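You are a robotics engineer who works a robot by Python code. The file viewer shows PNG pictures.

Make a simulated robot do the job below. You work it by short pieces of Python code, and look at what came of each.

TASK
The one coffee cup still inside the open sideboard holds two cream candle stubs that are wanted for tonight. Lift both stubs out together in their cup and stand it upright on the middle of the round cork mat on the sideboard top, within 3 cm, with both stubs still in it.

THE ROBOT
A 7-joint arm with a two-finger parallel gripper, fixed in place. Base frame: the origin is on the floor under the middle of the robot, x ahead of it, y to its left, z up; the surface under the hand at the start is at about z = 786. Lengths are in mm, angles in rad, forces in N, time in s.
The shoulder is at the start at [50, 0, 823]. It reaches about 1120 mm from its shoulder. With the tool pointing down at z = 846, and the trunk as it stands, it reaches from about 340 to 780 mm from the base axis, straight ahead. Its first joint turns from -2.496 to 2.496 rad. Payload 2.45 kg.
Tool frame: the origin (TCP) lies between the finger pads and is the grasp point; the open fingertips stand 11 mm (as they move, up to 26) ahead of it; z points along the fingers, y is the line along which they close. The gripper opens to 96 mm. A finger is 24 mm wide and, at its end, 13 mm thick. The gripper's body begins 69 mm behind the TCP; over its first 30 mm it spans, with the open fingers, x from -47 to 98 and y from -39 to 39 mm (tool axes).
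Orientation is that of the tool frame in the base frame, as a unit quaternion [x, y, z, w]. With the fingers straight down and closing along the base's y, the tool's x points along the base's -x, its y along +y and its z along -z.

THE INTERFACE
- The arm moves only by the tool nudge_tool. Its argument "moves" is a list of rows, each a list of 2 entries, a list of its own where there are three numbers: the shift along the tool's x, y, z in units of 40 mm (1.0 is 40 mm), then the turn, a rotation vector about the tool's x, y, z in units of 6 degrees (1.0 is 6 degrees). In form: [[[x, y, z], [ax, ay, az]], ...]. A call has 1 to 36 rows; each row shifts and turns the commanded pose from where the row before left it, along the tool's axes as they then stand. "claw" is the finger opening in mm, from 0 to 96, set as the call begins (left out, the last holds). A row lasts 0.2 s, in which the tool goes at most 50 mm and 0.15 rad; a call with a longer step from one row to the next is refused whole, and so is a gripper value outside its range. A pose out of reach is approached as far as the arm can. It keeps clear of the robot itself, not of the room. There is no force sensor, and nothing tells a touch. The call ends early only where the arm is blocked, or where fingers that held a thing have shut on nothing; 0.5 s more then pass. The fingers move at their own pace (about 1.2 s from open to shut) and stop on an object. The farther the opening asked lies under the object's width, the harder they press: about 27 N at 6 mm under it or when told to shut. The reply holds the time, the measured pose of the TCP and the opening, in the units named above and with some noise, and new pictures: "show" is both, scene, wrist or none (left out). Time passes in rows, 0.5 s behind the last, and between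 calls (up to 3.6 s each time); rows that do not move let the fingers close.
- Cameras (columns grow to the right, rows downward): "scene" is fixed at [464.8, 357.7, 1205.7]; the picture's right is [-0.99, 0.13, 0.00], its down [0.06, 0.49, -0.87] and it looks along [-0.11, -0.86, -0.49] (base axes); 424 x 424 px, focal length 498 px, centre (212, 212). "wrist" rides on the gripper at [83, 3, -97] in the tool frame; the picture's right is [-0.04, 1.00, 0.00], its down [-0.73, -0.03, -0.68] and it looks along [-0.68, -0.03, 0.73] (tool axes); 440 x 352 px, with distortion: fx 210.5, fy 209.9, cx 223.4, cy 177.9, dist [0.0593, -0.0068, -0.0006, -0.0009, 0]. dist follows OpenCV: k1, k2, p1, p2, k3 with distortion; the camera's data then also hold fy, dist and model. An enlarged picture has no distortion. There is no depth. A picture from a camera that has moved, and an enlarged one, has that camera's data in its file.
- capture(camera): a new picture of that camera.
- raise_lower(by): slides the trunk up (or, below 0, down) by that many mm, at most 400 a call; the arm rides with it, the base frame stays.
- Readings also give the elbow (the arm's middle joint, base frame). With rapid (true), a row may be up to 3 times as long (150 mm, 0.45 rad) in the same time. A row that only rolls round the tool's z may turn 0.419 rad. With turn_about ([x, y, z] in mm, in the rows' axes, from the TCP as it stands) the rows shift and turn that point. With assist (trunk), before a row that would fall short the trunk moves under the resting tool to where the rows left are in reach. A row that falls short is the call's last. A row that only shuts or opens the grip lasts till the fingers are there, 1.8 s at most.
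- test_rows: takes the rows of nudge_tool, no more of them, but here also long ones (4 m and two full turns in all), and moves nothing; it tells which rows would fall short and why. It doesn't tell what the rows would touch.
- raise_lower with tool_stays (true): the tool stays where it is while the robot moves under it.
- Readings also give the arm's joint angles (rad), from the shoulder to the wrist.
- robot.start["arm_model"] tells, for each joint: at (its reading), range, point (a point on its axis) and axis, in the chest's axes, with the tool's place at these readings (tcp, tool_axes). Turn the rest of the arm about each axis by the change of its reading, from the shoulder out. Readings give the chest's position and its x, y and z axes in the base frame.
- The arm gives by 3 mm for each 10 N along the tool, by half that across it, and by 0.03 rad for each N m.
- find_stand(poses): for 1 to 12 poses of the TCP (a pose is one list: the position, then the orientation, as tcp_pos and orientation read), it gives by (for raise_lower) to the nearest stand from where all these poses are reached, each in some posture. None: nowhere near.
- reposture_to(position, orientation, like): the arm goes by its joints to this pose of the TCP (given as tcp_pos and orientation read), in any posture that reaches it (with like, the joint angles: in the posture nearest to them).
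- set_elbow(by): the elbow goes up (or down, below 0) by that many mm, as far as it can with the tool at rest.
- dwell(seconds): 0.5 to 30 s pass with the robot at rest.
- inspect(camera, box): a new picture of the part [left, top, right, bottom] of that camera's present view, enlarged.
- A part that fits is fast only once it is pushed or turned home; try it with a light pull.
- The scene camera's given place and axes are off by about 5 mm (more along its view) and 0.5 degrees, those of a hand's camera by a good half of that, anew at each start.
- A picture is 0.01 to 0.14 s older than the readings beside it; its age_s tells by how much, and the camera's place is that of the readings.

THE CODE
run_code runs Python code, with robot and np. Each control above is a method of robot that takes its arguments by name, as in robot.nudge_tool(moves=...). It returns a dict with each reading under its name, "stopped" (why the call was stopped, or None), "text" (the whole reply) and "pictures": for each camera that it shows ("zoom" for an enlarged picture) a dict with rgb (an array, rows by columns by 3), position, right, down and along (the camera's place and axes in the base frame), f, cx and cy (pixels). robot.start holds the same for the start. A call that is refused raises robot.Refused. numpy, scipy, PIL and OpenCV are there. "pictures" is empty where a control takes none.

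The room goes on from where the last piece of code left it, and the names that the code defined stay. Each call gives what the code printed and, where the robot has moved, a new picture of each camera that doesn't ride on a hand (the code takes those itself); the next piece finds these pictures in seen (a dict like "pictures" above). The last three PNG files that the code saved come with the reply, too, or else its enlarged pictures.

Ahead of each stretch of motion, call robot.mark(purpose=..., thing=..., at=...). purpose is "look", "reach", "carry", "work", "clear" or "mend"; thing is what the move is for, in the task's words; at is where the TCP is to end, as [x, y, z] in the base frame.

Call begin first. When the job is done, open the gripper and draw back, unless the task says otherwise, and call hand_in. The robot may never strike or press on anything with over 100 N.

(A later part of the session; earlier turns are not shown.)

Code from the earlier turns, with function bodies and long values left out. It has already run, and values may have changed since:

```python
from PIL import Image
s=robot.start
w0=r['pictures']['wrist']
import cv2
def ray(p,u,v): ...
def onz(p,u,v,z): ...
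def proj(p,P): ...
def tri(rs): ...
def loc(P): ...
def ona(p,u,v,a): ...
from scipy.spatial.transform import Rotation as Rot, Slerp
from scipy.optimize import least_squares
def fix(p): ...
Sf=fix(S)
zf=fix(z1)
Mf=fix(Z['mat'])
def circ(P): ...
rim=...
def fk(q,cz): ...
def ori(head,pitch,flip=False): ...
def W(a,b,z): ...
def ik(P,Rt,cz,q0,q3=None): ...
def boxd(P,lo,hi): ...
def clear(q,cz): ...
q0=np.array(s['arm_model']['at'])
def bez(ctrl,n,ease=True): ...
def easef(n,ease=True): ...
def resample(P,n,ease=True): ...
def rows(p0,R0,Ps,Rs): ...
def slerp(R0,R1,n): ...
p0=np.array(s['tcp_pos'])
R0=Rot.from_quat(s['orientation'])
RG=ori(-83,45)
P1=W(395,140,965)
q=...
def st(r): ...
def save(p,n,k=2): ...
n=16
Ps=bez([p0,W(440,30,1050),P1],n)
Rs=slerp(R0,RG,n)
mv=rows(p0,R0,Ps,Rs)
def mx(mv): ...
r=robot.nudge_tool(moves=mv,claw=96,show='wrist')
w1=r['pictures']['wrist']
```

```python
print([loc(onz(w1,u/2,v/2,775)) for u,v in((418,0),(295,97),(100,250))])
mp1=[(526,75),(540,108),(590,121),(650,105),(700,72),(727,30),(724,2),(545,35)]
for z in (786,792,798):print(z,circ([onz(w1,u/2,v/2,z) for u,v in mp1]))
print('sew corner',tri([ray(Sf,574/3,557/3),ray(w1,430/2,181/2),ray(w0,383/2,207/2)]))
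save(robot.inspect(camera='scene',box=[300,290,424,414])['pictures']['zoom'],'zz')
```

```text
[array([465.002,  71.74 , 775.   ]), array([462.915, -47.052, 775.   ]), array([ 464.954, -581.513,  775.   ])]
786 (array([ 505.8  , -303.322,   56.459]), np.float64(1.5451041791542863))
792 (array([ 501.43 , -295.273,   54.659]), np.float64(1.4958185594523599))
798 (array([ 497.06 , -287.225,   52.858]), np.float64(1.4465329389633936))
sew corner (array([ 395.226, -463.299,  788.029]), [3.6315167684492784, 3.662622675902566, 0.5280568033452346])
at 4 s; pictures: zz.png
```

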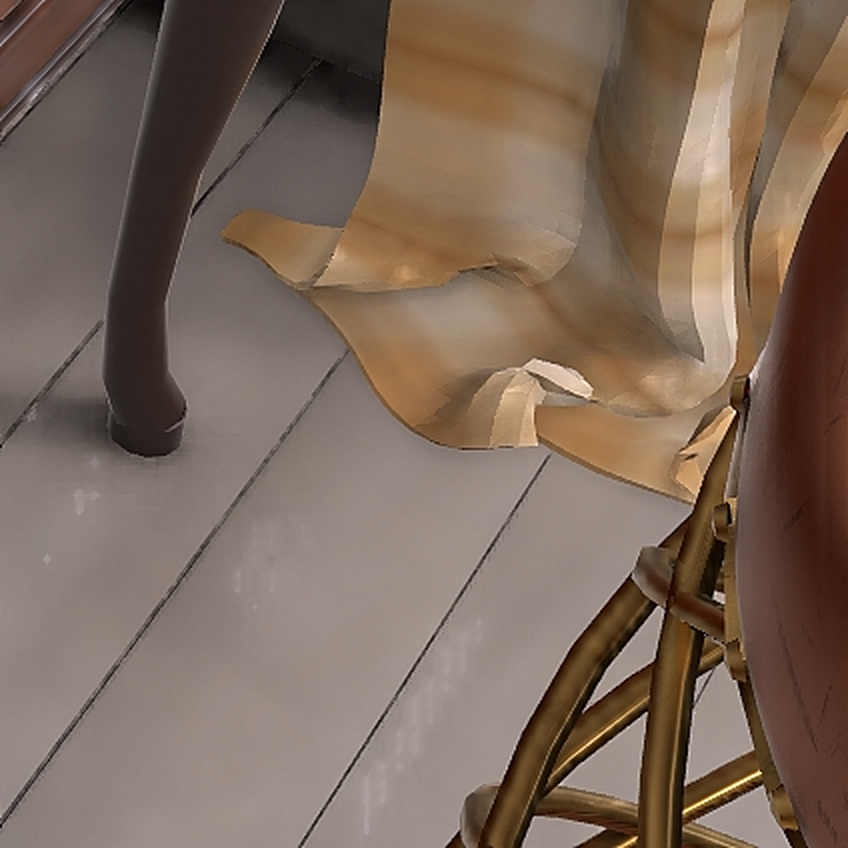

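```python
r=robot.raise_lower(by=-400);st(r)
w2=robot.capture(camera='wrist')['pictures']['wrist'];save(w2,'w2',3)
```

```text
t: 9.3
tcp_pos: [380.9, -176.8, 565.6]
orientation: [0.611, 0.693, -0.252, 0.288]
opening: 96.2
joint angles: [-0.016, -0.002, -0.578, 0.607, 0.583, 0.241, 1.061]
elbow: [215.1, 162.6, 830.1]
trunk travel left (down, up): [-83.0, 557.0]
chest position: [0.3, -0.1, 507.0]
chest axes: [[1.0, 0.0, 0.0], [0.0, 1.0, -0.0001], [0.0, 0.0001, 1.0]]
loc [395.164 142.087 565.6  ] clear [179. 352. 126.]
at 9 s; pictures: scene, w2.png
```

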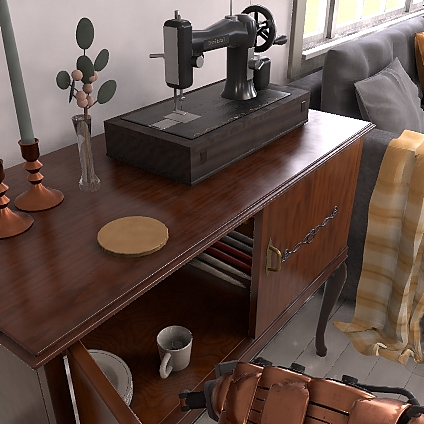

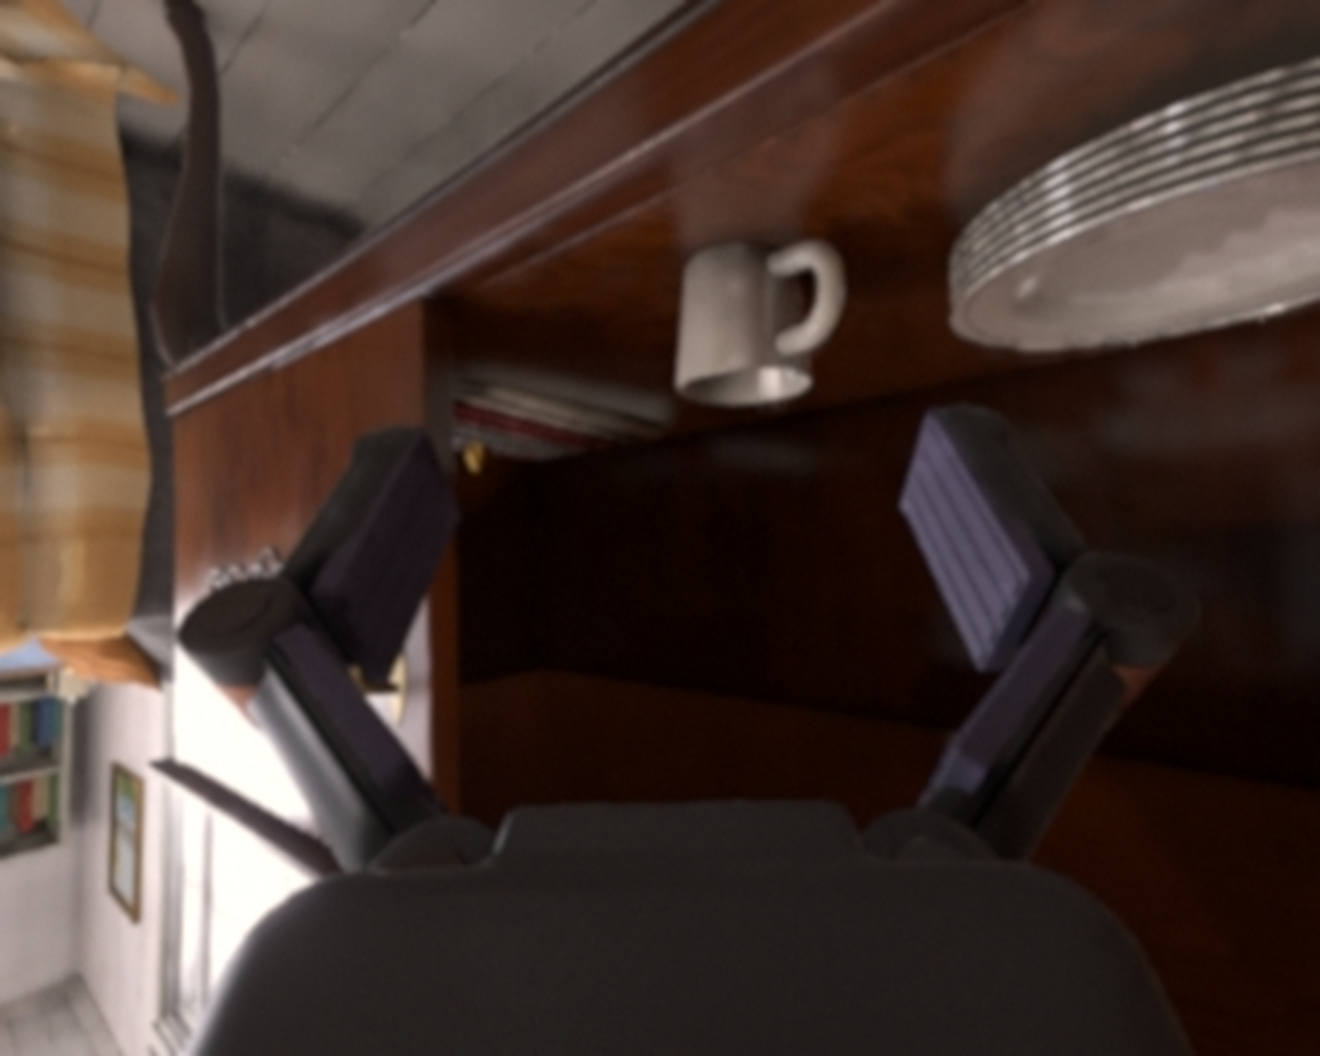

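```python
c2=robot.inspect(camera='wrist',box=[205,70,300,146])['pictures']['zoom'];save(c2,'c2');print({a:b for a,b in c2.items() if a!='rgb'})
```

```text
{'position': array([368.8, -50.7, 575. ]), 'right': array([0.995, 0.093, 0.03 ]), 'down': array([-0.026, -0.041,  0.999]), 'along': array([ 0.094, -0.995, -0.038]), 'f': 981.3, 'cx': 85.7, 'cy': 497.4, 'age_s': 0.029}
at 9 s; pictures: c2.png
```

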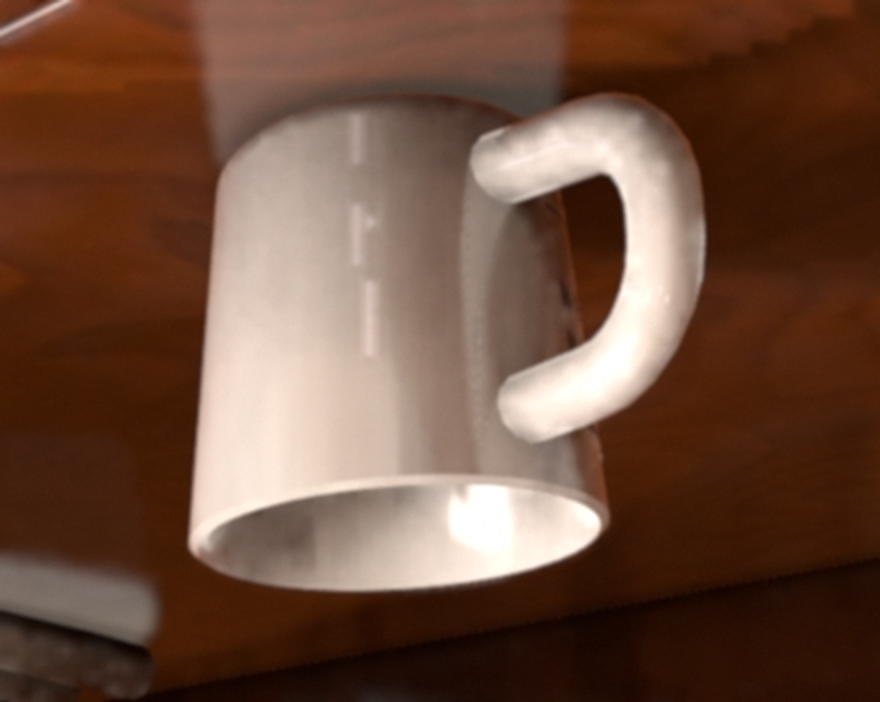

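```python
th=np.linspace(0,2*np.pi,1440)
def cres(p,pts,c,z,r,k=2):
    C=proj(p,np.c_[c[0]+r*np.cos(th),c[1]+r*np.sin(th),np.full_like(th,z)])*k;dist=np.linalg.norm(np.r_[c[:2],z]-p['position'])
    return np.array([cv2.pointPolygonTest(C.astype(np.float32),(float(u),float(v)),True) for u,v in pts])*dist/(p['f']*k)
rim2=[(189,545),(220,577),(300,590),(380,592),(480,582),(570,557),(609,518),(580,492),(510,478),(430,475),(340,481),(250,502),(205,524)]
bot2=[(222,172),(260,132),(320,104),(390,94),(460,99),(510,113)]
botS=[(410,649),(450,649),(500,635),(545,607),(574,570)]
def f(x): return np.r_[cres(c2,rim2,x[:2],x[2],x[3]),cres(c2,bot2,x[:2],x[4],x[5]),0.3*cres(zf,rim,x[:2],x[2],x[3]),0.3*cres(zf,botS,x[:2],x[4],x[5])]
o=least_squares(f,[441,-375,503,35,440,29],diff_step=1e-3);print(o.x,o.fun)
x=o.x
def oncyl(p,u,v,c,r):
    o,d=ray(p,u/2,v/2);oo=o[:2]-c[:2];a_=d[:2]@d[:2];b_=oo@d[:2];t=(-b_-np.sqrt(b_*b_-a_*(oo@oo-r*r)))/a_;P=o+t*d
    return P,np.degrees(np.arctan2(P[1]-c[1],P[0]-c[0]))
print(oncyl(c2,526,405,x,x[3]-1),oncyl(c2,498,167,x,x[5]+.5))
hn=np.array([-np.sin(np.radians(66)),np.cos(np.radians(66)),0])
for u,v in((560,395),(630,355),(665,260),(660,180),(615,135),(540,155)):
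    o_,d=ray(c2,u/2,v/2);P=o_+d*((np.r_[x[:2],0]-o_)@hn)/(d@hn);print('handle r,z',np.hypot(*(P[:2]-x[:2])),P[2])
print('plates',circ([onz(w2,u/3,v/3,x[4]+45) for u,v in((950,315),(975,345),(1040,351),(1160,340),(1300,310),(980,275),(1080,225),(1200,185),(1310,160))]))
print('shelf edge',[loc(onz(w2,u/3,v/3,x[4])) for u,v in((465,290),(660,195),(1030,5))])
```

```text
[ 444.205 -397.536  480.397   37.667  412.709   28.829] [ 0.816 -0.292 -0.129 -0.303 -0.408 -0.457 -0.825 -0.826 -0.509 -0.408
 -0.494 -0.066  0.409 -0.104  0.363 -0.319 -0.182  0.029 -0.389  1.505
  0.94   0.451  0.093 -0.111 -0.301 -0.48  -0.652 -0.634 -0.601 -0.164
  0.218  0.627  1.025  1.437  1.627  1.344  1.004  0.582 -0.077 -0.867]
(array([ 460.35 , -364.615,  466.883]), np.float64(63.874883083483724)) (array([ 459.28 , -372.378,  423.164]), np.float64(59.068202620909744))
handle r,z 46.64053837434443 468.5799107382005
handle r,z 62.93729665756764 467.5371908724349
handle r,z 71.17262483450439 455.84517656121847
handle r,z 70.79833488096077 443.4709927834597
handle r,z 61.54150460961765 432.52931295462486
handle r,z 44.00496239606277 428.18138109611334
plates (array([ 630.676, -315.702,   96.973]), np.float64(4.308082106323724))
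shelf edge [array([ 509.109, -105.932,  412.709]), array([513.019,  43.28 , 412.709]), array([517.084, 186.199, 412.709])]
at 9 s; pictures: none, as the robot has not moved
```

```python
RG2=ori(-86,45);H=np.array([np.cos(np.radians(-86)),np.sin(np.radians(-86)),0])
C=np.array([444,-393,0.]);P2=C-70*H+[0,0,517]
pc=P1-[0,0,400];q=np.array(r['joint angles'])
for P in(P2,C+[0,0,460],C+[0,0,480]):
    q,e=ik(P,RG2,507,q);print(q,e,clear(q,507))
n=7;mv=rows(np.array(r['tcp_pos']),Rot.from_quat(r['orientation']),bez([r['tcp_pos'],P2],n),slerp(Rot.from_quat(r['orientation']),RG2,n));print(mx(mv),robot.test_rows(moves=mv)['text'])
robot.mark(purpose='reach',thing='coffee cup with the two candle stubs',at=P2.tolist())
r=robot.nudge_tool(moves=mv,show='wrist');st(r);w3=r['pictures']['wrist'];save(w3,'w3',3);print(P2)
```

```text
[ 0.536  0.084 -0.521  0.528  0.496  0.153  1.005] 0.002761522162145468 [ 93. 251. 124.]
[ 0.724  0.141 -0.523  0.507  0.477  0.096  1.002] 0.0008376178408813112 [ 95. 204. 131.]
[ 0.732  0.128 -0.513  0.501  0.46   0.11   0.98 ] 0.0001774251893390045 [ 82. 204. 137.]
(np.float64(32.08616855352646), np.float64(0.011085463472718252)) every row is in reach
t: 11.2
tcp_pos: [435.7, -323.4, 516.9]
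orientation: [0.633, 0.673, -0.263, 0.277]
opening: 96.2
joint angles: [0.532, 0.084, -0.51, 0.529, 0.447, 0.154, 1.044]
elbow: [337.9, 31.8, 812.4]
joints allow a turn about the tool's z of: [2.269, -5.236]
trunk travel left (down, up): [-83.0, 557.0]
chest position: [-0.0, 0.6, 509.0]
chest axes: [[1.0, 0.0, 0.0], [0.0, 1.0, 0.0], [0.0, 0.0, 1.0]]
loc [537.205  76.37  516.9  ] clear [ 91. 250. 125.]
[ 439.117 -323.171  517.   ]
at 11 s; pictures: scene, w3.png
```

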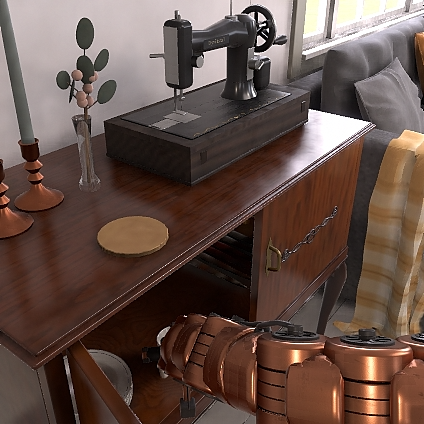

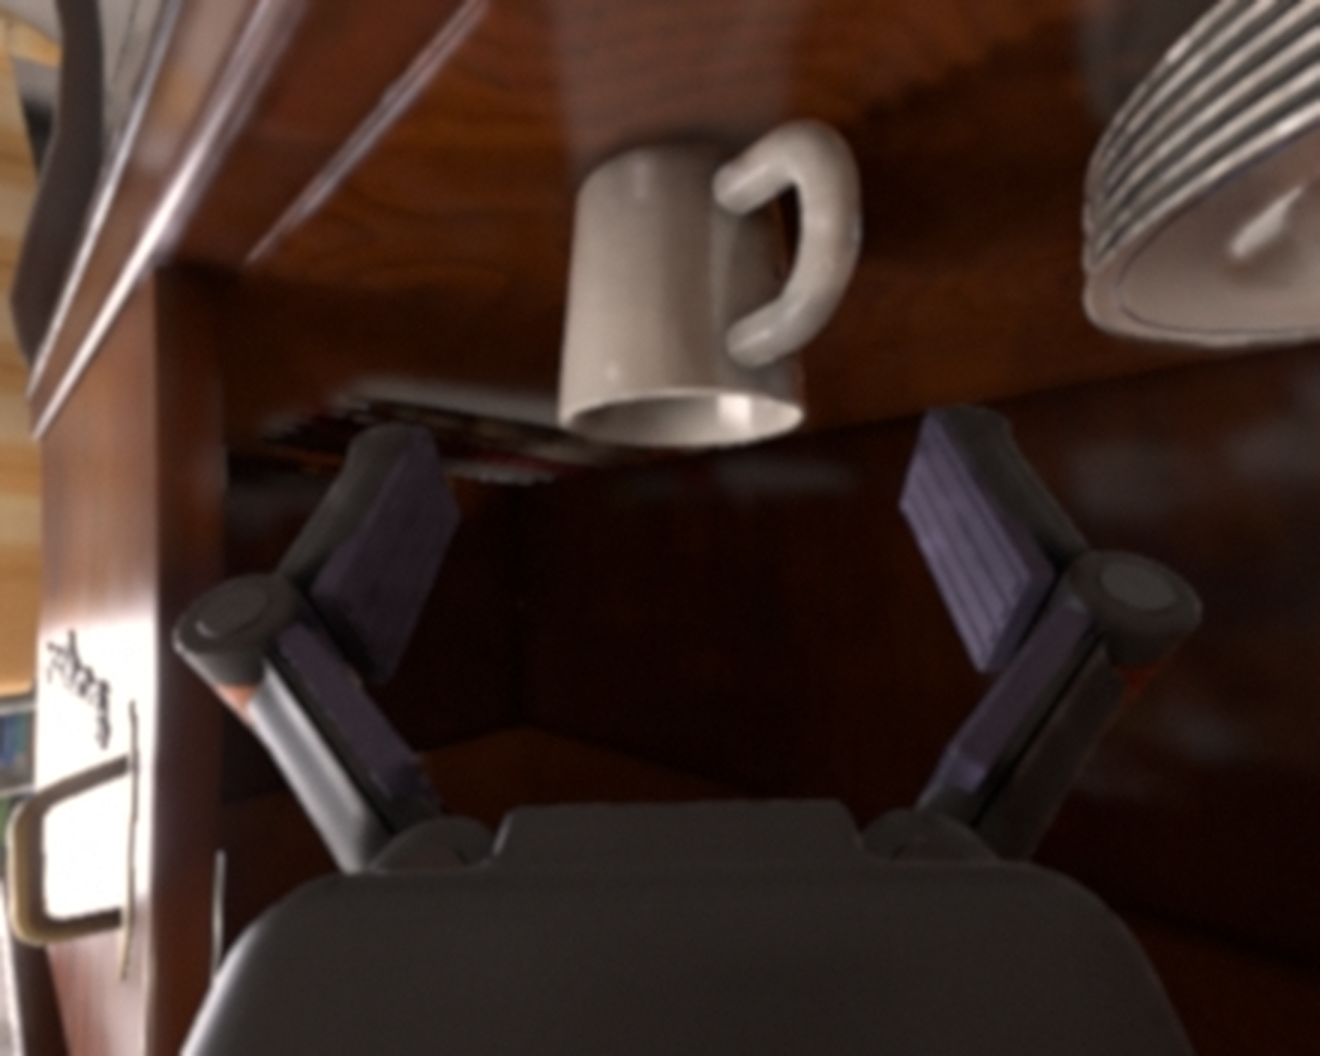

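```python
rr=robot.inspect(camera='wrist',box=[155,30,315,158]);c3=rr['pictures']['zoom'];save(c3,'c3');print({a:b for a,b in c3.items() if a!='rgb'},w3['position'],rr.keys())
```

```text
{'position': array([ 432.2, -196.3,  527.1]), 'right': array([0.999, 0.033, 0.026]), 'down': array([-0.024, -0.042,  0.999]), 'along': array([ 0.034, -0.999, -0.041]), 'f': 584.1, 'cx': 188.2, 'cy': 402.8, 'age_s': 0.042} [ 432.2 -196.3  527.1] dict_keys(['stopped', 'text', '2.77 times; it has an f, cx and cy of its own', 'pictures'])
at 11 s; pictures: c3.png
```

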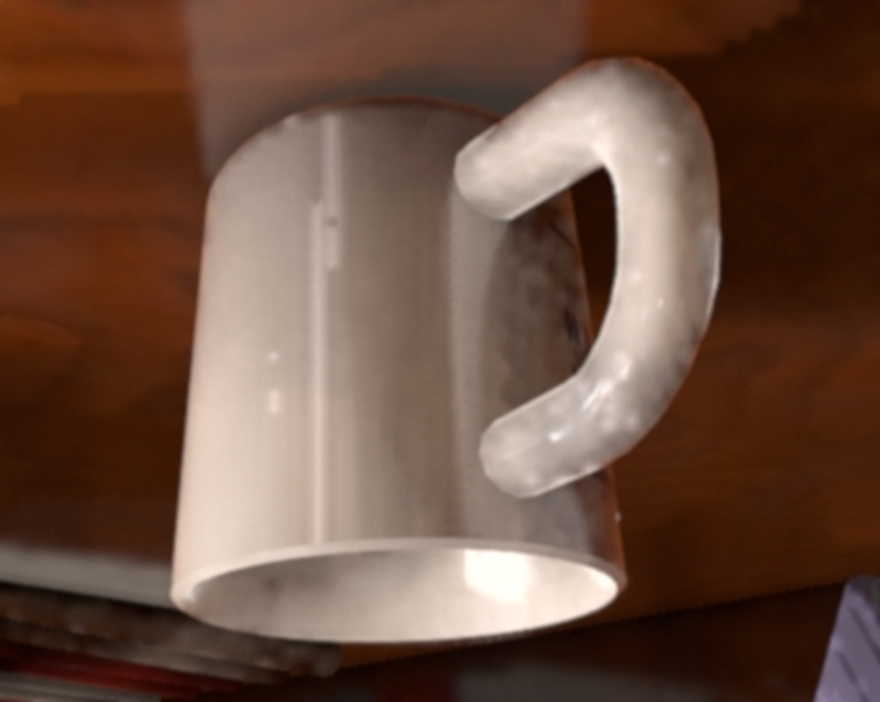

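```python
rim3=[(171,597),(205,622),(280,638),(380,643),(480,637),(570,620),(626,582),(590,556),(510,542),(420,538),(330,542),(250,553),(195,573)]
bot3=[(212,185),(245,144),(305,110),(390,97),(460,103),(497,117)]
def f(x): return np.r_[cres(c2,rim2,x[:2]+[x[6],0],x[2],x[3]),cres(c2,bot2,x[:2]+[x[6],0],x[4],x[5]),cres(c3,rim3,x[:2],x[2],x[3]),cres(c3,bot3,x[:2],x[4],x[5])]
o=least_squares(f,[444,-395,481,37,413,29,1],diff_step=1e-3);print(o.x,o.fun);x=o.x
print(oncyl(c3,512,455,x,x[3]-1),oncyl(c3,487,178,x,x[5]+1.5))
for hd in(62,65):
  hn=np.array([-np.sin(np.radians(hd)),np.cos(np.radians(hd)),0])
  for u,v in((560,430),(630,385),(668,260),(660,165),(615,110)):
    o_,d=ray(c3,u/2,v/2);P=o_+d*((np.r_[x[:2],0]-o_)@hn)/(d@hn);print(hd,'handle r,z',np.hypot(*(P[:2]-x[:2])),P[2],RG2.inv().apply(P-[x[0],x[1],x[2]-20]))
```

```text
[ 442.88  -387.879  484.152   37.217  418.038   28.472   -0.455] [ 0.595  0.876  1.04   0.885  0.843  0.945 -0.26  -1.469 -1.476 -1.477
 -1.587 -1.114 -0.476 -0.234 -0.318 -1.055 -0.888 -0.545 -0.668  0.098
 -0.762 -1.103 -1.241 -1.284 -1.235 -0.137  1.003  1.177  1.148  1.027
  0.807  1.2   -0.709  0.731  0.59   0.826  0.577  0.831]
(array([ 457.493, -354.741,  472.595]), np.float64(66.20323579272196)) (array([ 456.099, -360.979,  429.73 ]), np.float64(63.829629479502636))
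62 handle r,z 43.352114341009184 471.0638039282732 [ 21.109  22.973 -30.884]
62 handle r,z 57.07764157747784 469.96464220033795 [ 30.117  30.247 -38.338]
62 handle r,z 64.29460826129477 457.5074973702307 [ 43.253  34.071 -33.857]
62 handle r,z 63.55532054304942 445.5449297031048 [ 51.269  33.679 -24.955]
62 handle r,z 56.12221895843332 434.4773294318612 [ 54.637  29.74  -12.671]
65 handle r,z 46.36522239048934 472.4321740481631 [ 22.819  22.478 -34.53 ]
65 handle r,z 60.57638142909362 471.7874919255463 [ 32.064  29.368 -42.863]
65 handle r,z 67.96157686926013 459.9984673310044 [ 44.968  32.948 -39.094]
65 handle r,z 67.20778551983999 448.43170606822036 [ 52.68   32.583 -30.449]
65 handle r,z 59.59421922118156 437.38445654629913 [ 55.783  28.892 -17.929]
at 11 s; pictures: none, as the robot has not moved
```

```python
def pert(p,dp,dy,da=0):
    R=Rot.from_rotvec(np.radians(dp)*np.array(p['right'])+np.radians(dy)*np.array(p['down']));q=dict(p)
    for k in('right','down','along'): q[k]=R.apply(p[k])
    q['position']=p['position']+da*p['along']
    return q
def f(x):
    e=x[6:]-10
    a=pert(c2,e[0]+e[2],e[1]+e[3]);b=pert(c3,e[0],e[1]);c=pert(zf,e[4],e[5])
    return np.r_[np.r_[cres(a,rim2,x[:2],x[2],x[3]),cres(a,bot2,x[:2],x[4],x[5]),cres(b,rim3,x[:2],x[2],x[3]),cres(b,bot3,x[:2],x[4],x[5]),cres(c,rim,x[:2],x[2],x[3]),cres(c,botS,x[:2],x[4],x[5])]/0.4,e/[.4,.4,.2,.2,.3,.3]]
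o=least_squares(f,[443,-385,485,36,420,28]+[10]*6,diff_step=1e-3);x=o.x;print(x[:6],x[6:]-10,np.abs(o.fun).max())
```

```text
[ 442.562 -380.714  485.643   35.839  421.931   28.303] [ 0.346 -0.006 -0.48   0.228 -0.487 -0.047] 2.3979657747962335
at 11 s; pictures: none, as the robot has not moved
```

```python
PG=np.array([442.7,-382,464.])
n=5;Rm=Rot.from_quat(r['orientation']);mv=rows(np.array(r['tcp_pos']),Rm,bez([r['tcp_pos'],[441.5,-362,497],PG],n),[Rm]*n);print(mx(mv))
robot.mark(purpose='reach',thing='coffee cup with the two candle stubs',at=PG.tolist())
r=robot.nudge_tool(moves=mv,show='wrist');st(r);w4=r['pictures']['wrist'];save(w4,'w4',3)
im=cv2.resize(w4['rgb'],None,fx=3,fy=3,interpolation=cv2.INTER_CUBIC)
for z,rad in((x[2],x[3]),(x[4],x[5])):
    for u,v in proj(w4,np.c_[x[0]+rad*np.cos(th[::30]),x[1]+rad*np.sin(th[::30]),np.full(48,z)])*3: cv2.circle(im,(int(u),int(v)),2,(0,255,0),-1)
Image.fromarray(im).save('w4.png')
```

```text
(np.float64(21.732799594017997), np.float64(0.0))
t: 12.5
tcp_pos: [444.2, -382.5, 463.9]
orientation: [0.632, 0.674, -0.263, 0.279]
opening: 96.2
joint angles: [0.696, 0.136, -0.52, 0.508, 0.438, 0.106, 1.051]
elbow: [370.8, -28.0, 777.5]
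joints allow a turn about the tool's z of: [2.269, -5.236]
trunk travel left (down, up): [-83.0, 557.0]
chest position: [-0.0, 0.6, 509.0]
chest axes: [[1.0, 0.0001, 0.0], [-0.0001, 1.0, 0.0], [0.0, 0.0, 1.0]]
loc [584.803  40.321 463.9  ] clear [ 93. 212. 128.]
at 13 s; pictures: scene, w4.png
```

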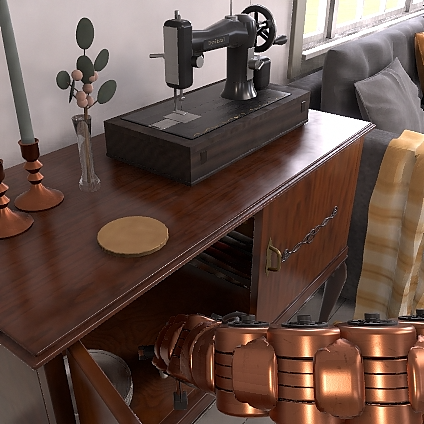

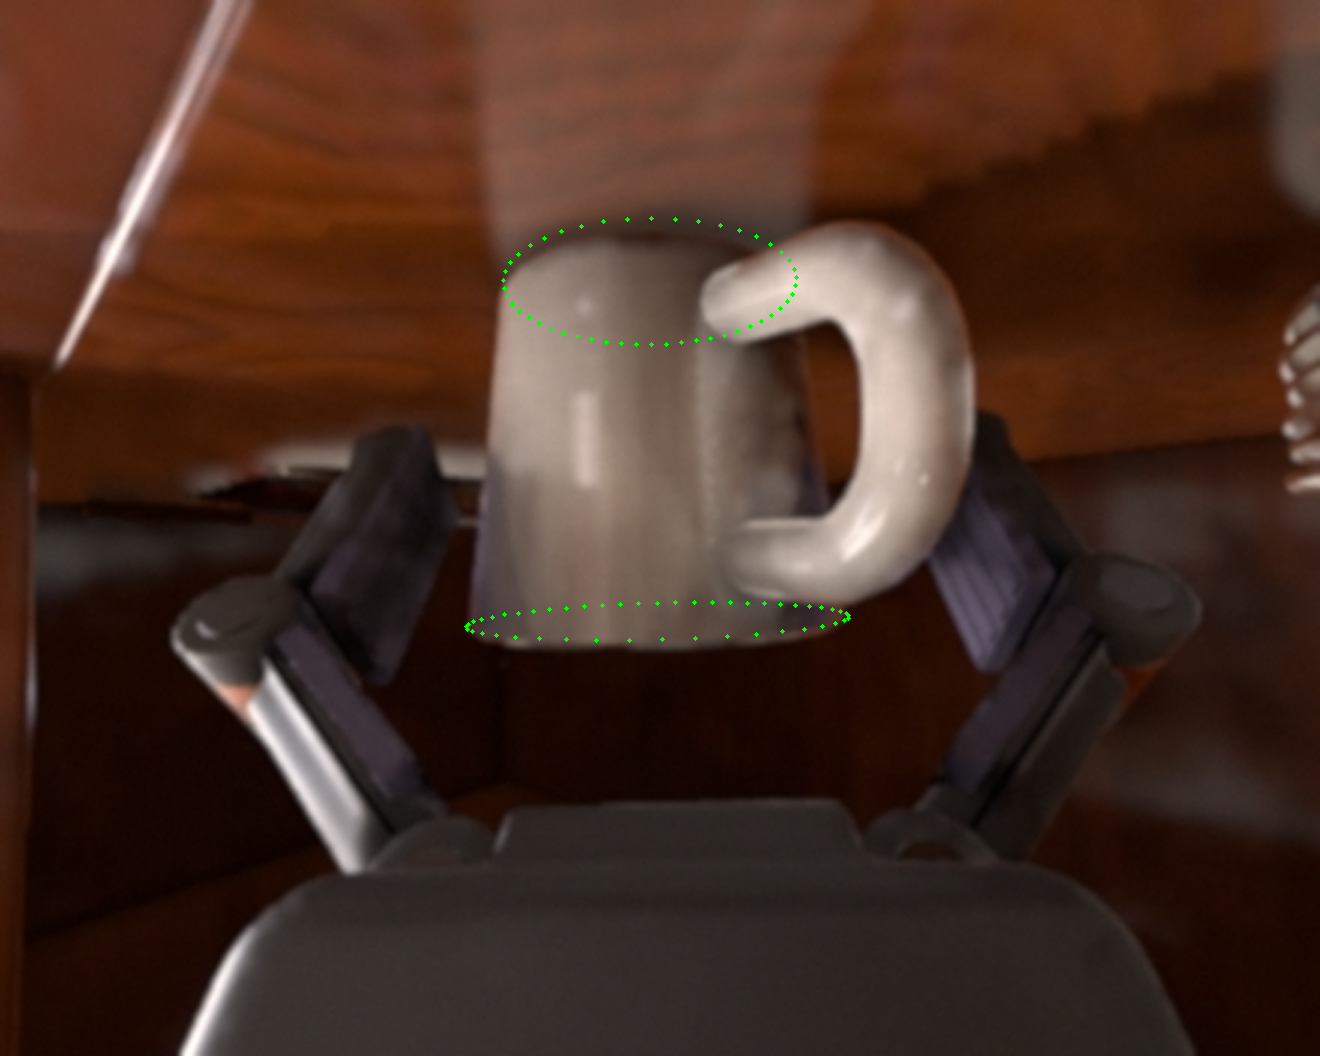

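```python
robot.mark(purpose='reach',thing='coffee cup with the two candle stubs',at=[440.2,-382.8,464])
r=robot.nudge_tool(moves=[[[0,-0.1,0],[0,0,0]]]+[[[0,0,0],[0,0,0]]]*2,claw=58,show='wrist');st(r);w5=r['pictures']['wrist'];save(w5,'w5',3);rg=r
```

```text
t: 13.2
tcp_pos: [440.7, -383.9, 463.2]
orientation: [0.632, 0.674, -0.263, 0.279]
opening: 67.8
joint angles: [0.689, 0.136, -0.515, 0.513, 0.436, 0.101, 1.045]
elbow: [365.8, -30.4, 779.4]
joints allow a turn about the tool's z of: [2.269, -5.236]
trunk travel left (down, up): [-83.0, 557.0]
chest position: [-0.0, 0.6, 509.0]
chest axes: [[1.0, 0.0, 0.0], [0.0, 1.0, 0.0], [0.0, 0.0, 1.0]]
loc [583.298  36.864 463.2  ] clear [ 95. 209. 129.]
at 13 s; pictures: scene, w5.png
```

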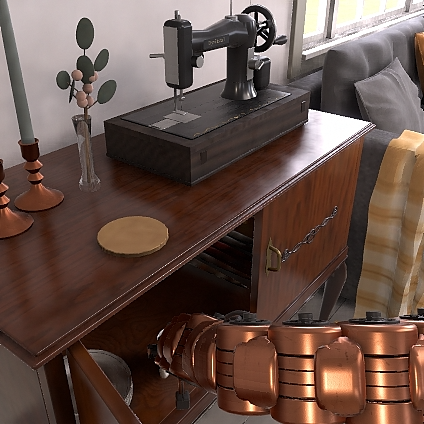

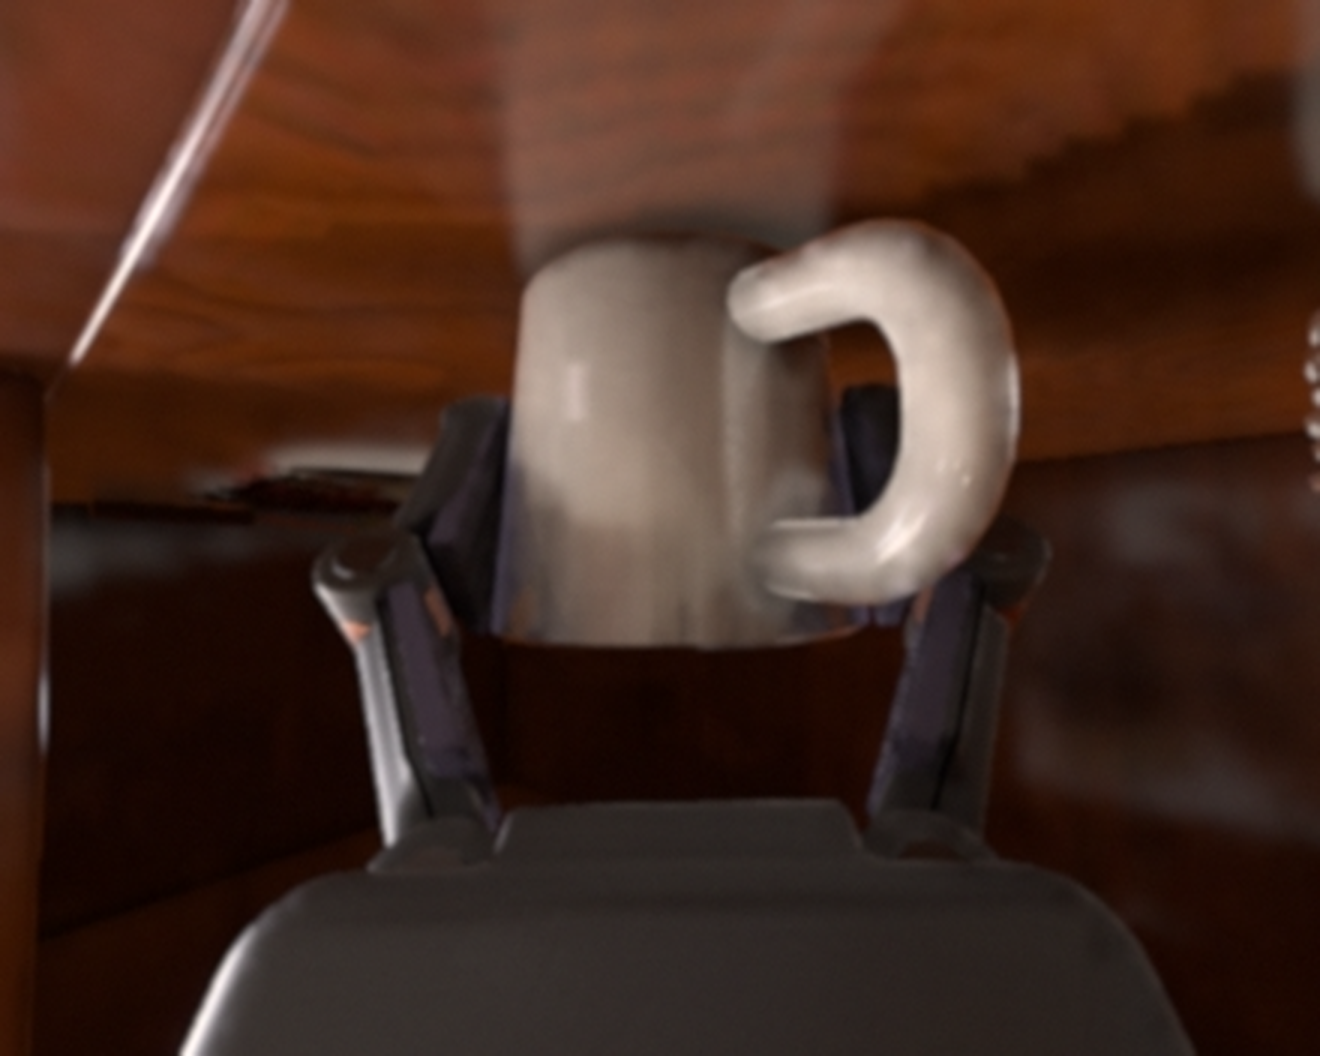

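```python
Rm=Rot.from_quat(r['orientation']);pa=np.array(r['tcp_pos'])
PO=W(392,130,590)
n=12;Ps=bez([pa,pa+[0,0,45],W(430,115,490),PO],n)
q=np.array(r['joint angles'])
Ps2=bez([PO,W(385,135,800),W(370,135,930),W(520,135,890),[498,-300,860]],12)
mc=999
for P in list(Ps)+list(Ps2):
    q,e=ik(P,Rm,509,q);c=clear(q,509);mc=min(mc,c.min());print(loc(P),q,round(e,1),c)
t=robot.test_rows(moves=rows(pa,Rm,list(Ps)+list(Ps2),[Rm]*24));print(t['text'])
mv=rows(pa,Rm,Ps,[Rm]*n);t=robot.test_rows(moves=mv);print(mx(mv),t['text'])
if mc>78 and 'every row' in t['text']:
    robot.mark(purpose='carry',thing='coffee cup with the two candle stubs',at=PO.tolist())
    r=robot.nudge_tool(moves=mv,show='wrist');st(r);w6=r['pictures']['wrist'];save(w6,'w6',3)
```

```text
[580.456  38.311 472.936] [ 0.68   0.131 -0.509  0.516  0.433  0.102  1.038] 0.0 [ 94. 210. 131.]
[569.397  43.923 482.753] [ 0.641  0.12  -0.503  0.524  0.434  0.107  1.033] 0.0 [ 94. 215. 131.]
[552.075  52.677 490.505] [ 0.577  0.108 -0.498  0.539  0.443  0.111  1.036] 0.0 [100. 224. 130.]
[530.622  63.465 497.375] [ 0.498  0.096 -0.496  0.556  0.456  0.116  1.046] 0.0 [111. 237. 129.]
[506.55   75.494 504.529] [ 0.407  0.082 -0.498  0.573  0.472  0.125  1.061] 0.0 [124. 253. 128.]
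[481.384  87.964 512.967] [ 0.312  0.068 -0.504  0.588  0.488  0.139  1.08 ] 0.0 [137. 271. 128.]
[456.814 100.    523.504] [ 0.22   0.052 -0.515  0.6    0.502  0.159  1.099] 0.0 [149. 290. 127.]
[434.673 110.671 536.541] [ 0.141  0.036 -0.528  0.605  0.511  0.184  1.115] 0.0 [159. 309. 127.]
[416.699 119.131 551.628] [ 0.085  0.019 -0.542  0.605  0.513  0.211  1.123] 0.0 [164. 324. 128.]
[403.92  124.939 567.104] [ 0.054  0.004 -0.554  0.601  0.508  0.237  1.124] 0.0 [167. 335. 128.]
[396.086 128.332 580.567] [ 0.045 -0.009 -0.562  0.594  0.501  0.257  1.119] 0.0 [168. 342. 128.]
[392. 130. 590.] [ 0.046 -0.017 -0.566  0.589  0.494  0.269  1.114] 0.0 [168. 345. 128.]
[391.401 130.404 607.304] [ 0.08  -0.03  -0.566  0.575  0.475  0.287  1.095] 0.0 [164. 346. 131.]
[390.457 130.993 633.807] [ 0.138 -0.048 -0.561  0.552  0.444  0.314  1.067] 0.0 [160. 347. 136.]
[389.376 131.714 668.564] [ 0.221 -0.068 -0.546  0.521  0.4    0.346  1.033] 0.0 [161. 348. 144.]
[388.833 132.499 710.074] [ 0.326 -0.085 -0.515  0.482  0.343  0.383  0.996] 0.0 [164. 352. 160.]
[390.348 133.282 756.322] [ 0.444 -0.093 -0.469  0.436  0.272  0.423  0.963] 0.0 [177. 361. 179.]
[397.005 134.005 804.568] [ 0.559 -0.089 -0.412  0.383  0.193  0.465  0.936] 0.0 [198. 374. 207.]
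[414.939 134.624 849.618] [ 0.663 -0.067 -0.358  0.323  0.115  0.508  0.917] 0.0 [218. 387. 237.]
[450.139 135.108 878.49 ] [ 0.744 -0.027 -0.32   0.263  0.052  0.54   0.912] 0.0 [223. 391. 255.]
[490.974 135.504 883.946] [ 0.795  0.013 -0.306  0.221  0.014  0.553  0.922] 0.0 [213. 385. 254.]
[525.116 135.912 877.706] [ 0.825  0.045 -0.303  0.196 -0.01   0.556  0.938] 0.0 [200. 377. 244.]
[549.911 136.36  868.361] [ 0.844  0.067 -0.305  0.181 -0.025  0.554  0.953] 0.0 [189. 370. 233.]
[565.054 136.812 860.   ] [ 0.854  0.079 -0.307  0.174 -0.033  0.551  0.965] 0.0 [181. 366. 226.]
every row is in reach
(np.float64(29.326309676169856), np.float64(0.0)) every row is in reach
t: 16.0
tcp_pos: [370.6, -182.4, 589.4]
orientation: [0.634, 0.672, -0.264, 0.277]
opening: 67.8
joint angles: [0.038, -0.017, -0.522, 0.586, 0.37, 0.265, 1.204]
elbow: [215.3, 153.0, 860.1]
joints allow a turn about the tool's z of: [1.92, -5.236]
trunk travel left (down, up): [-83.0, 557.0]
chest position: [0.4, 1.3, 506.4]
chest axes: [[1.0, 0.0, 0.0], [0.0, 1.0, -0.0001], [0.0, 0.0001, 1.0]]
loc [391.777 130.863 589.4  ] clear [169. 348. 127.]
at 16 s; pictures: scene, w6.png
```

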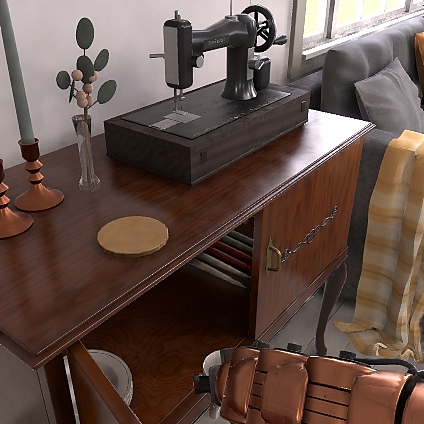

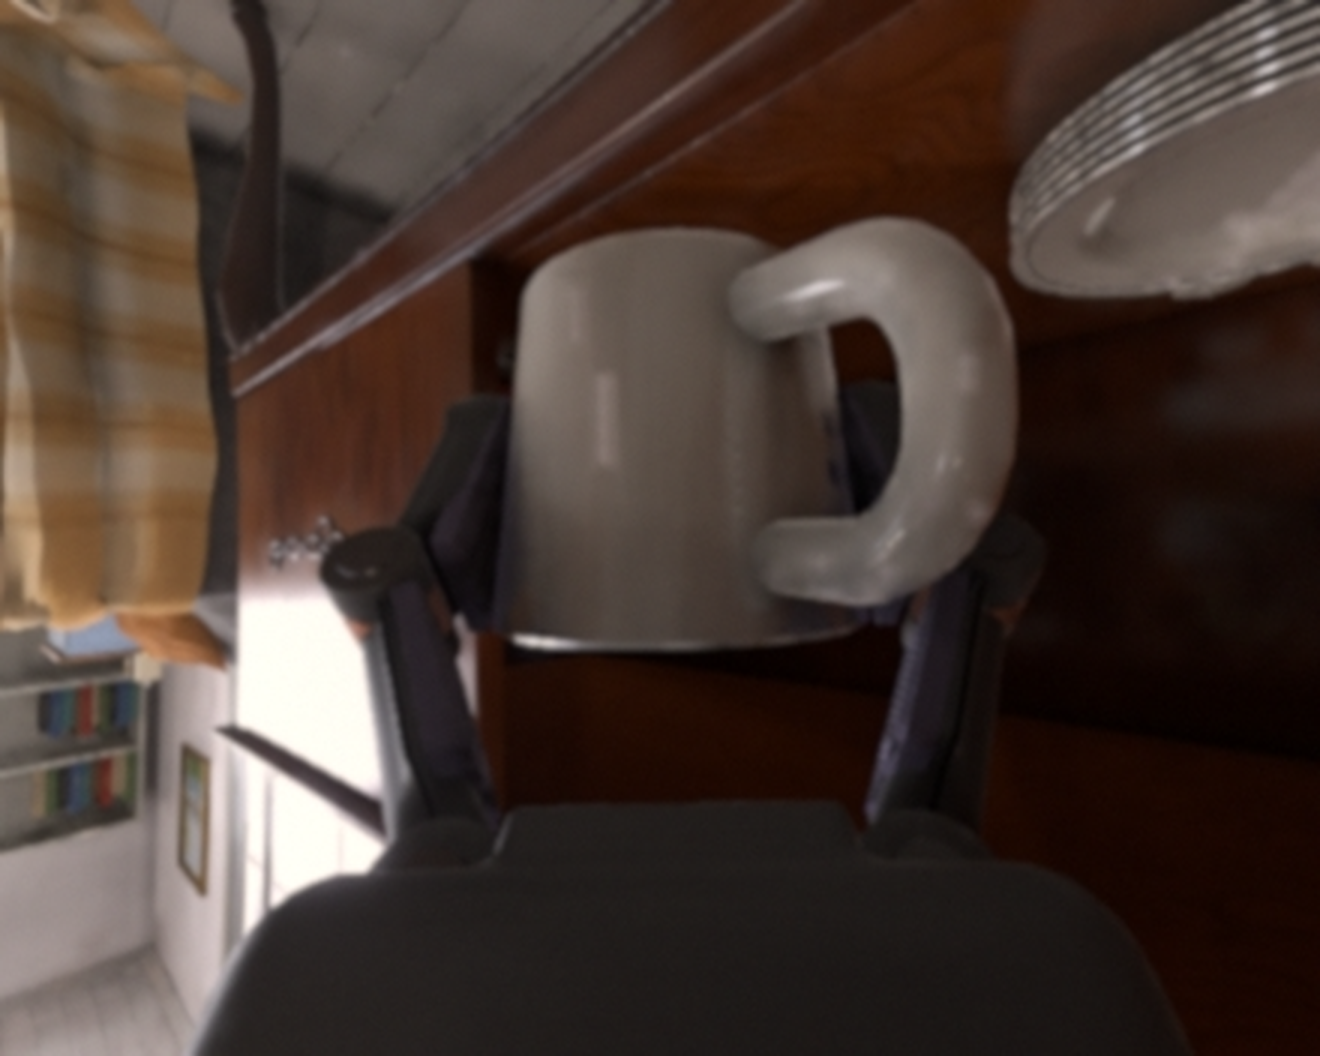

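```python
Rm=Rot.from_quat(r['orientation']);pa=np.array(r['tcp_pos']);PM=np.array([498.5,-301,853.])
n=19;Ps=bez([pa,W(385,135,800),W(370,135,930),W(540,135,895),PM],n);mv=rows(pa,Rm,Ps,[Rm]*n)
t=robot.test_rows(moves=mv);print(mx(mv),t['text']);print(np.array([loc(P) for P in Ps]))
if 'every row' in t['text']:
    robot.mark(purpose='carry',thing='coffee cup with the two candle stubs',at=PM.tolist())
    r=robot.nudge_tool(moves=mv,show='wrist');st(r);w7=r['pictures']['wrist'];save(w7,'w7',3)
    z7=robot.inspect(camera='scene',box=[75,145,195,265])['pictures']['zoom'];save(z7,'z7')
```

```text
(np.float64(31.215339600407653), np.float64(0.0)) every row is in reach
[[391.45  131.055 599.297]
 [390.983 131.314 612.981]
 [390.39  131.631 630.297]
 [389.739 131.993 650.991]
 [389.17  132.387 674.72 ]
 [388.936 132.799 701.057]
 [389.448 133.214 729.491]
 [391.34  133.619 759.411]
 [395.572 134.002 790.035]
 [403.58  134.352 820.204]
 [417.289 134.66  847.836]
 [437.993 134.918 869.306]
 [463.614 135.133 881.302]
 [489.678 135.325 884.518]
 [513.239 135.52  881.955]
 [533.074 135.73  876.094]
 [548.654 135.959 868.56 ]
 [559.694 136.206 860.499]
 [566.113 136.453 853.   ]]
t: 20.2
tcp_pos: [499.3, -302.2, 853.4]
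orientation: [0.633, 0.674, -0.263, 0.276]
opening: 67.8
joint angles: [0.784, 0.086, -0.281, 0.185, -0.106, 0.546, 0.984]
elbow: [292.0, -14.7, 972.0]
joints allow a turn about the tool's z of: [2.094, -4.189]
trunk travel left (down, up): [-83.0, 557.0]
chest position: [0.4, 1.3, 506.4]
chest axes: [[1.0, 0.0, -0.0001], [0.0, 1.0, 0.0], [0.0001, 0.0, 1.0]]
loc [567.526 136.162 853.4  ] clear [175. 362. 221.]
at 20 s; pictures: scene, w7.png, z7.png
```

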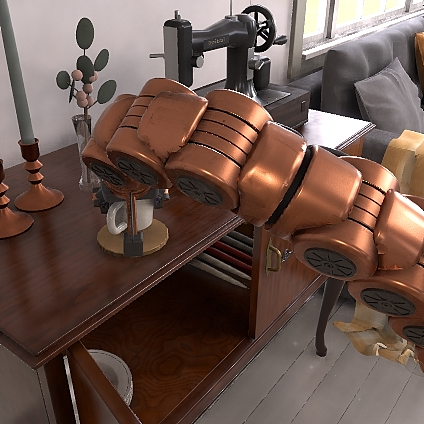

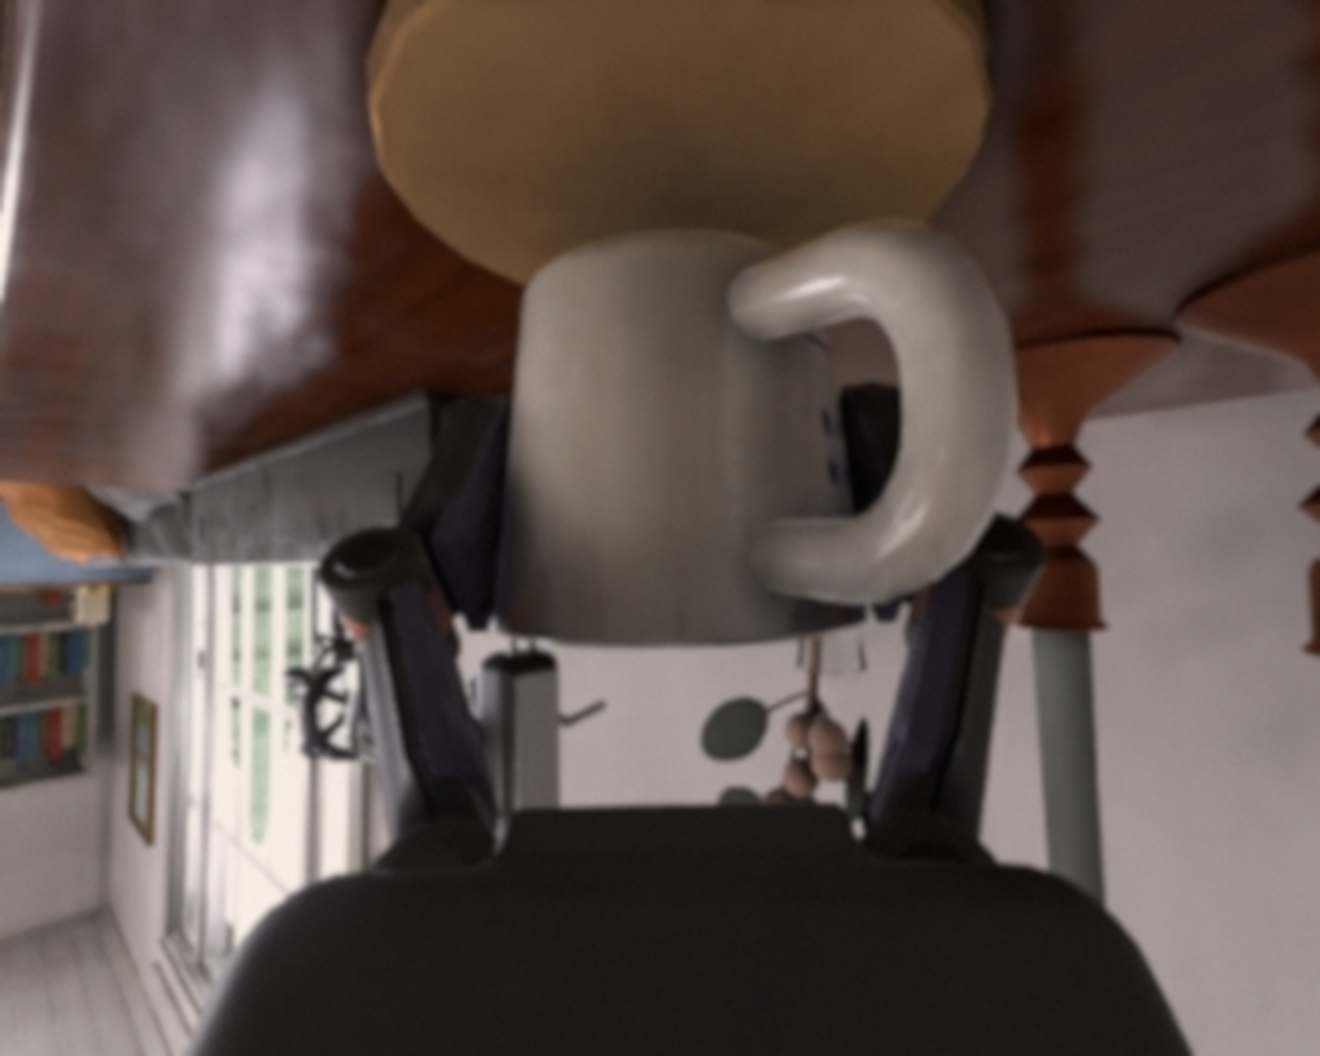

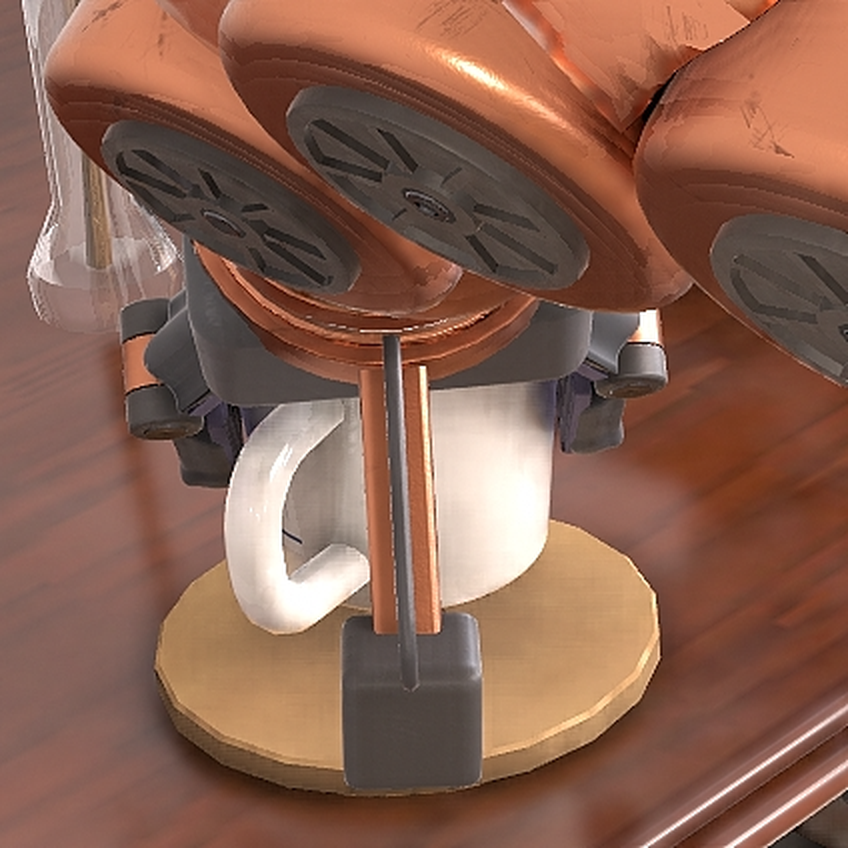

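```python
mp7=[(425,5),(385,55),(369,100),(380,155),(420,215),(470,258),(520,283),(930,215),(970,160),(990,100),(978,45),(945,3)]
for z in (788,791,794,797):print(z,circ([onz(w7,u/3,v/3,z) for u,v in mp7]))
b7=[(528,282),(560,255),(610,235),(670,229),(730,233),(765,243)]
for z in (809,812,815):print('cup',z,circ([onz(w7,u/3,v/3,z) for u,v in b7]),onz(w7,670/3,229/3,z))
print('thick',onz(Mf,362/2,584/2,794),[onz(Mf,362/2,618/2,z) for z in (788,787,786)])
```

```text
788 (array([ 502.916, -306.299,   57.905]), np.float64(1.046285791678713))
791 (array([ 502.603, -301.104,   55.643]), np.float64(1.005415253044525))
794 (array([ 502.29 , -295.908,   53.381]), np.float64(0.9645447144214074))
797 (array([ 501.977, -290.713,   51.119]), np.float64(0.9236741756453384))
cup 809 (array([ 500.475, -309.164,   29.898]), np.float64(0.4924957305687343)) [ 499.687 -279.225  809.   ]
cup 812 (array([ 500.175, -301.86 ,   28.29 ]), np.float64(0.4660174657966145)) [ 499.429 -273.53   812.   ]
cup 815 (array([ 499.875, -294.555,   26.683]), np.float64(0.4395392005251786)) [ 499.172 -267.835  815.   ]
thick [ 508.706 -250.878  794.   ] [array([ 509.207, -250.825,  788.   ]), array([ 509.313, -252.282,  787.   ]), array([ 509.419, -253.739,  786.   ])]
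at 20 s; pictures: none, as the robot has not moved
```

```python
Rm=Rot.from_quat(r['orientation']);pa=np.array(r['tcp_pos']);PD=pa+[2,2,-21]
n=4;mv=rows(pa,Rm,[pa+(PD-pa)*k for k in(.33,.66,.88,1)],[Rm]*n)
robot.mark(purpose='carry',thing='coffee cup with the two candle stubs',at=PD.tolist())
r=robot.nudge_tool(moves=mv,show='wrist');st(r);w8=r['pictures']['wrist'];save(w8,'w8',3)
z8=robot.inspect(camera='scene',box=[90,185,176,271])['pictures']['zoom'];save(z8,'z8')
c8=robot.inspect(camera='wrist',box=[150,30,300,150])['pictures']['zoom'];save(c8,'c8')
```

```text
t: 21.1
tcp_pos: [498.4, -299.2, 836.4]
orientation: [0.632, 0.673, -0.264, 0.28]
opening: 67.8
joint angles: [0.766, 0.077, -0.291, 0.213, -0.091, 0.518, 1.009]
elbow: [288.5, -8.1, 971.6]
joints allow a turn about the tool's z of: [2.094, -4.189]
trunk travel left (down, up): [-83.0, 557.0]
chest position: [0.3, 1.3, 506.6]
chest axes: [[1.0, -0.0001, 0.0003], [0.0001, 1.0, -0.0001], [-0.0003, 0.0001, 1.0]]
loc [564.776 137.663 836.4  ] clear [156. 354. 204.]
at 21 s; pictures: scene, w8.png, z8.png, c8.png
```

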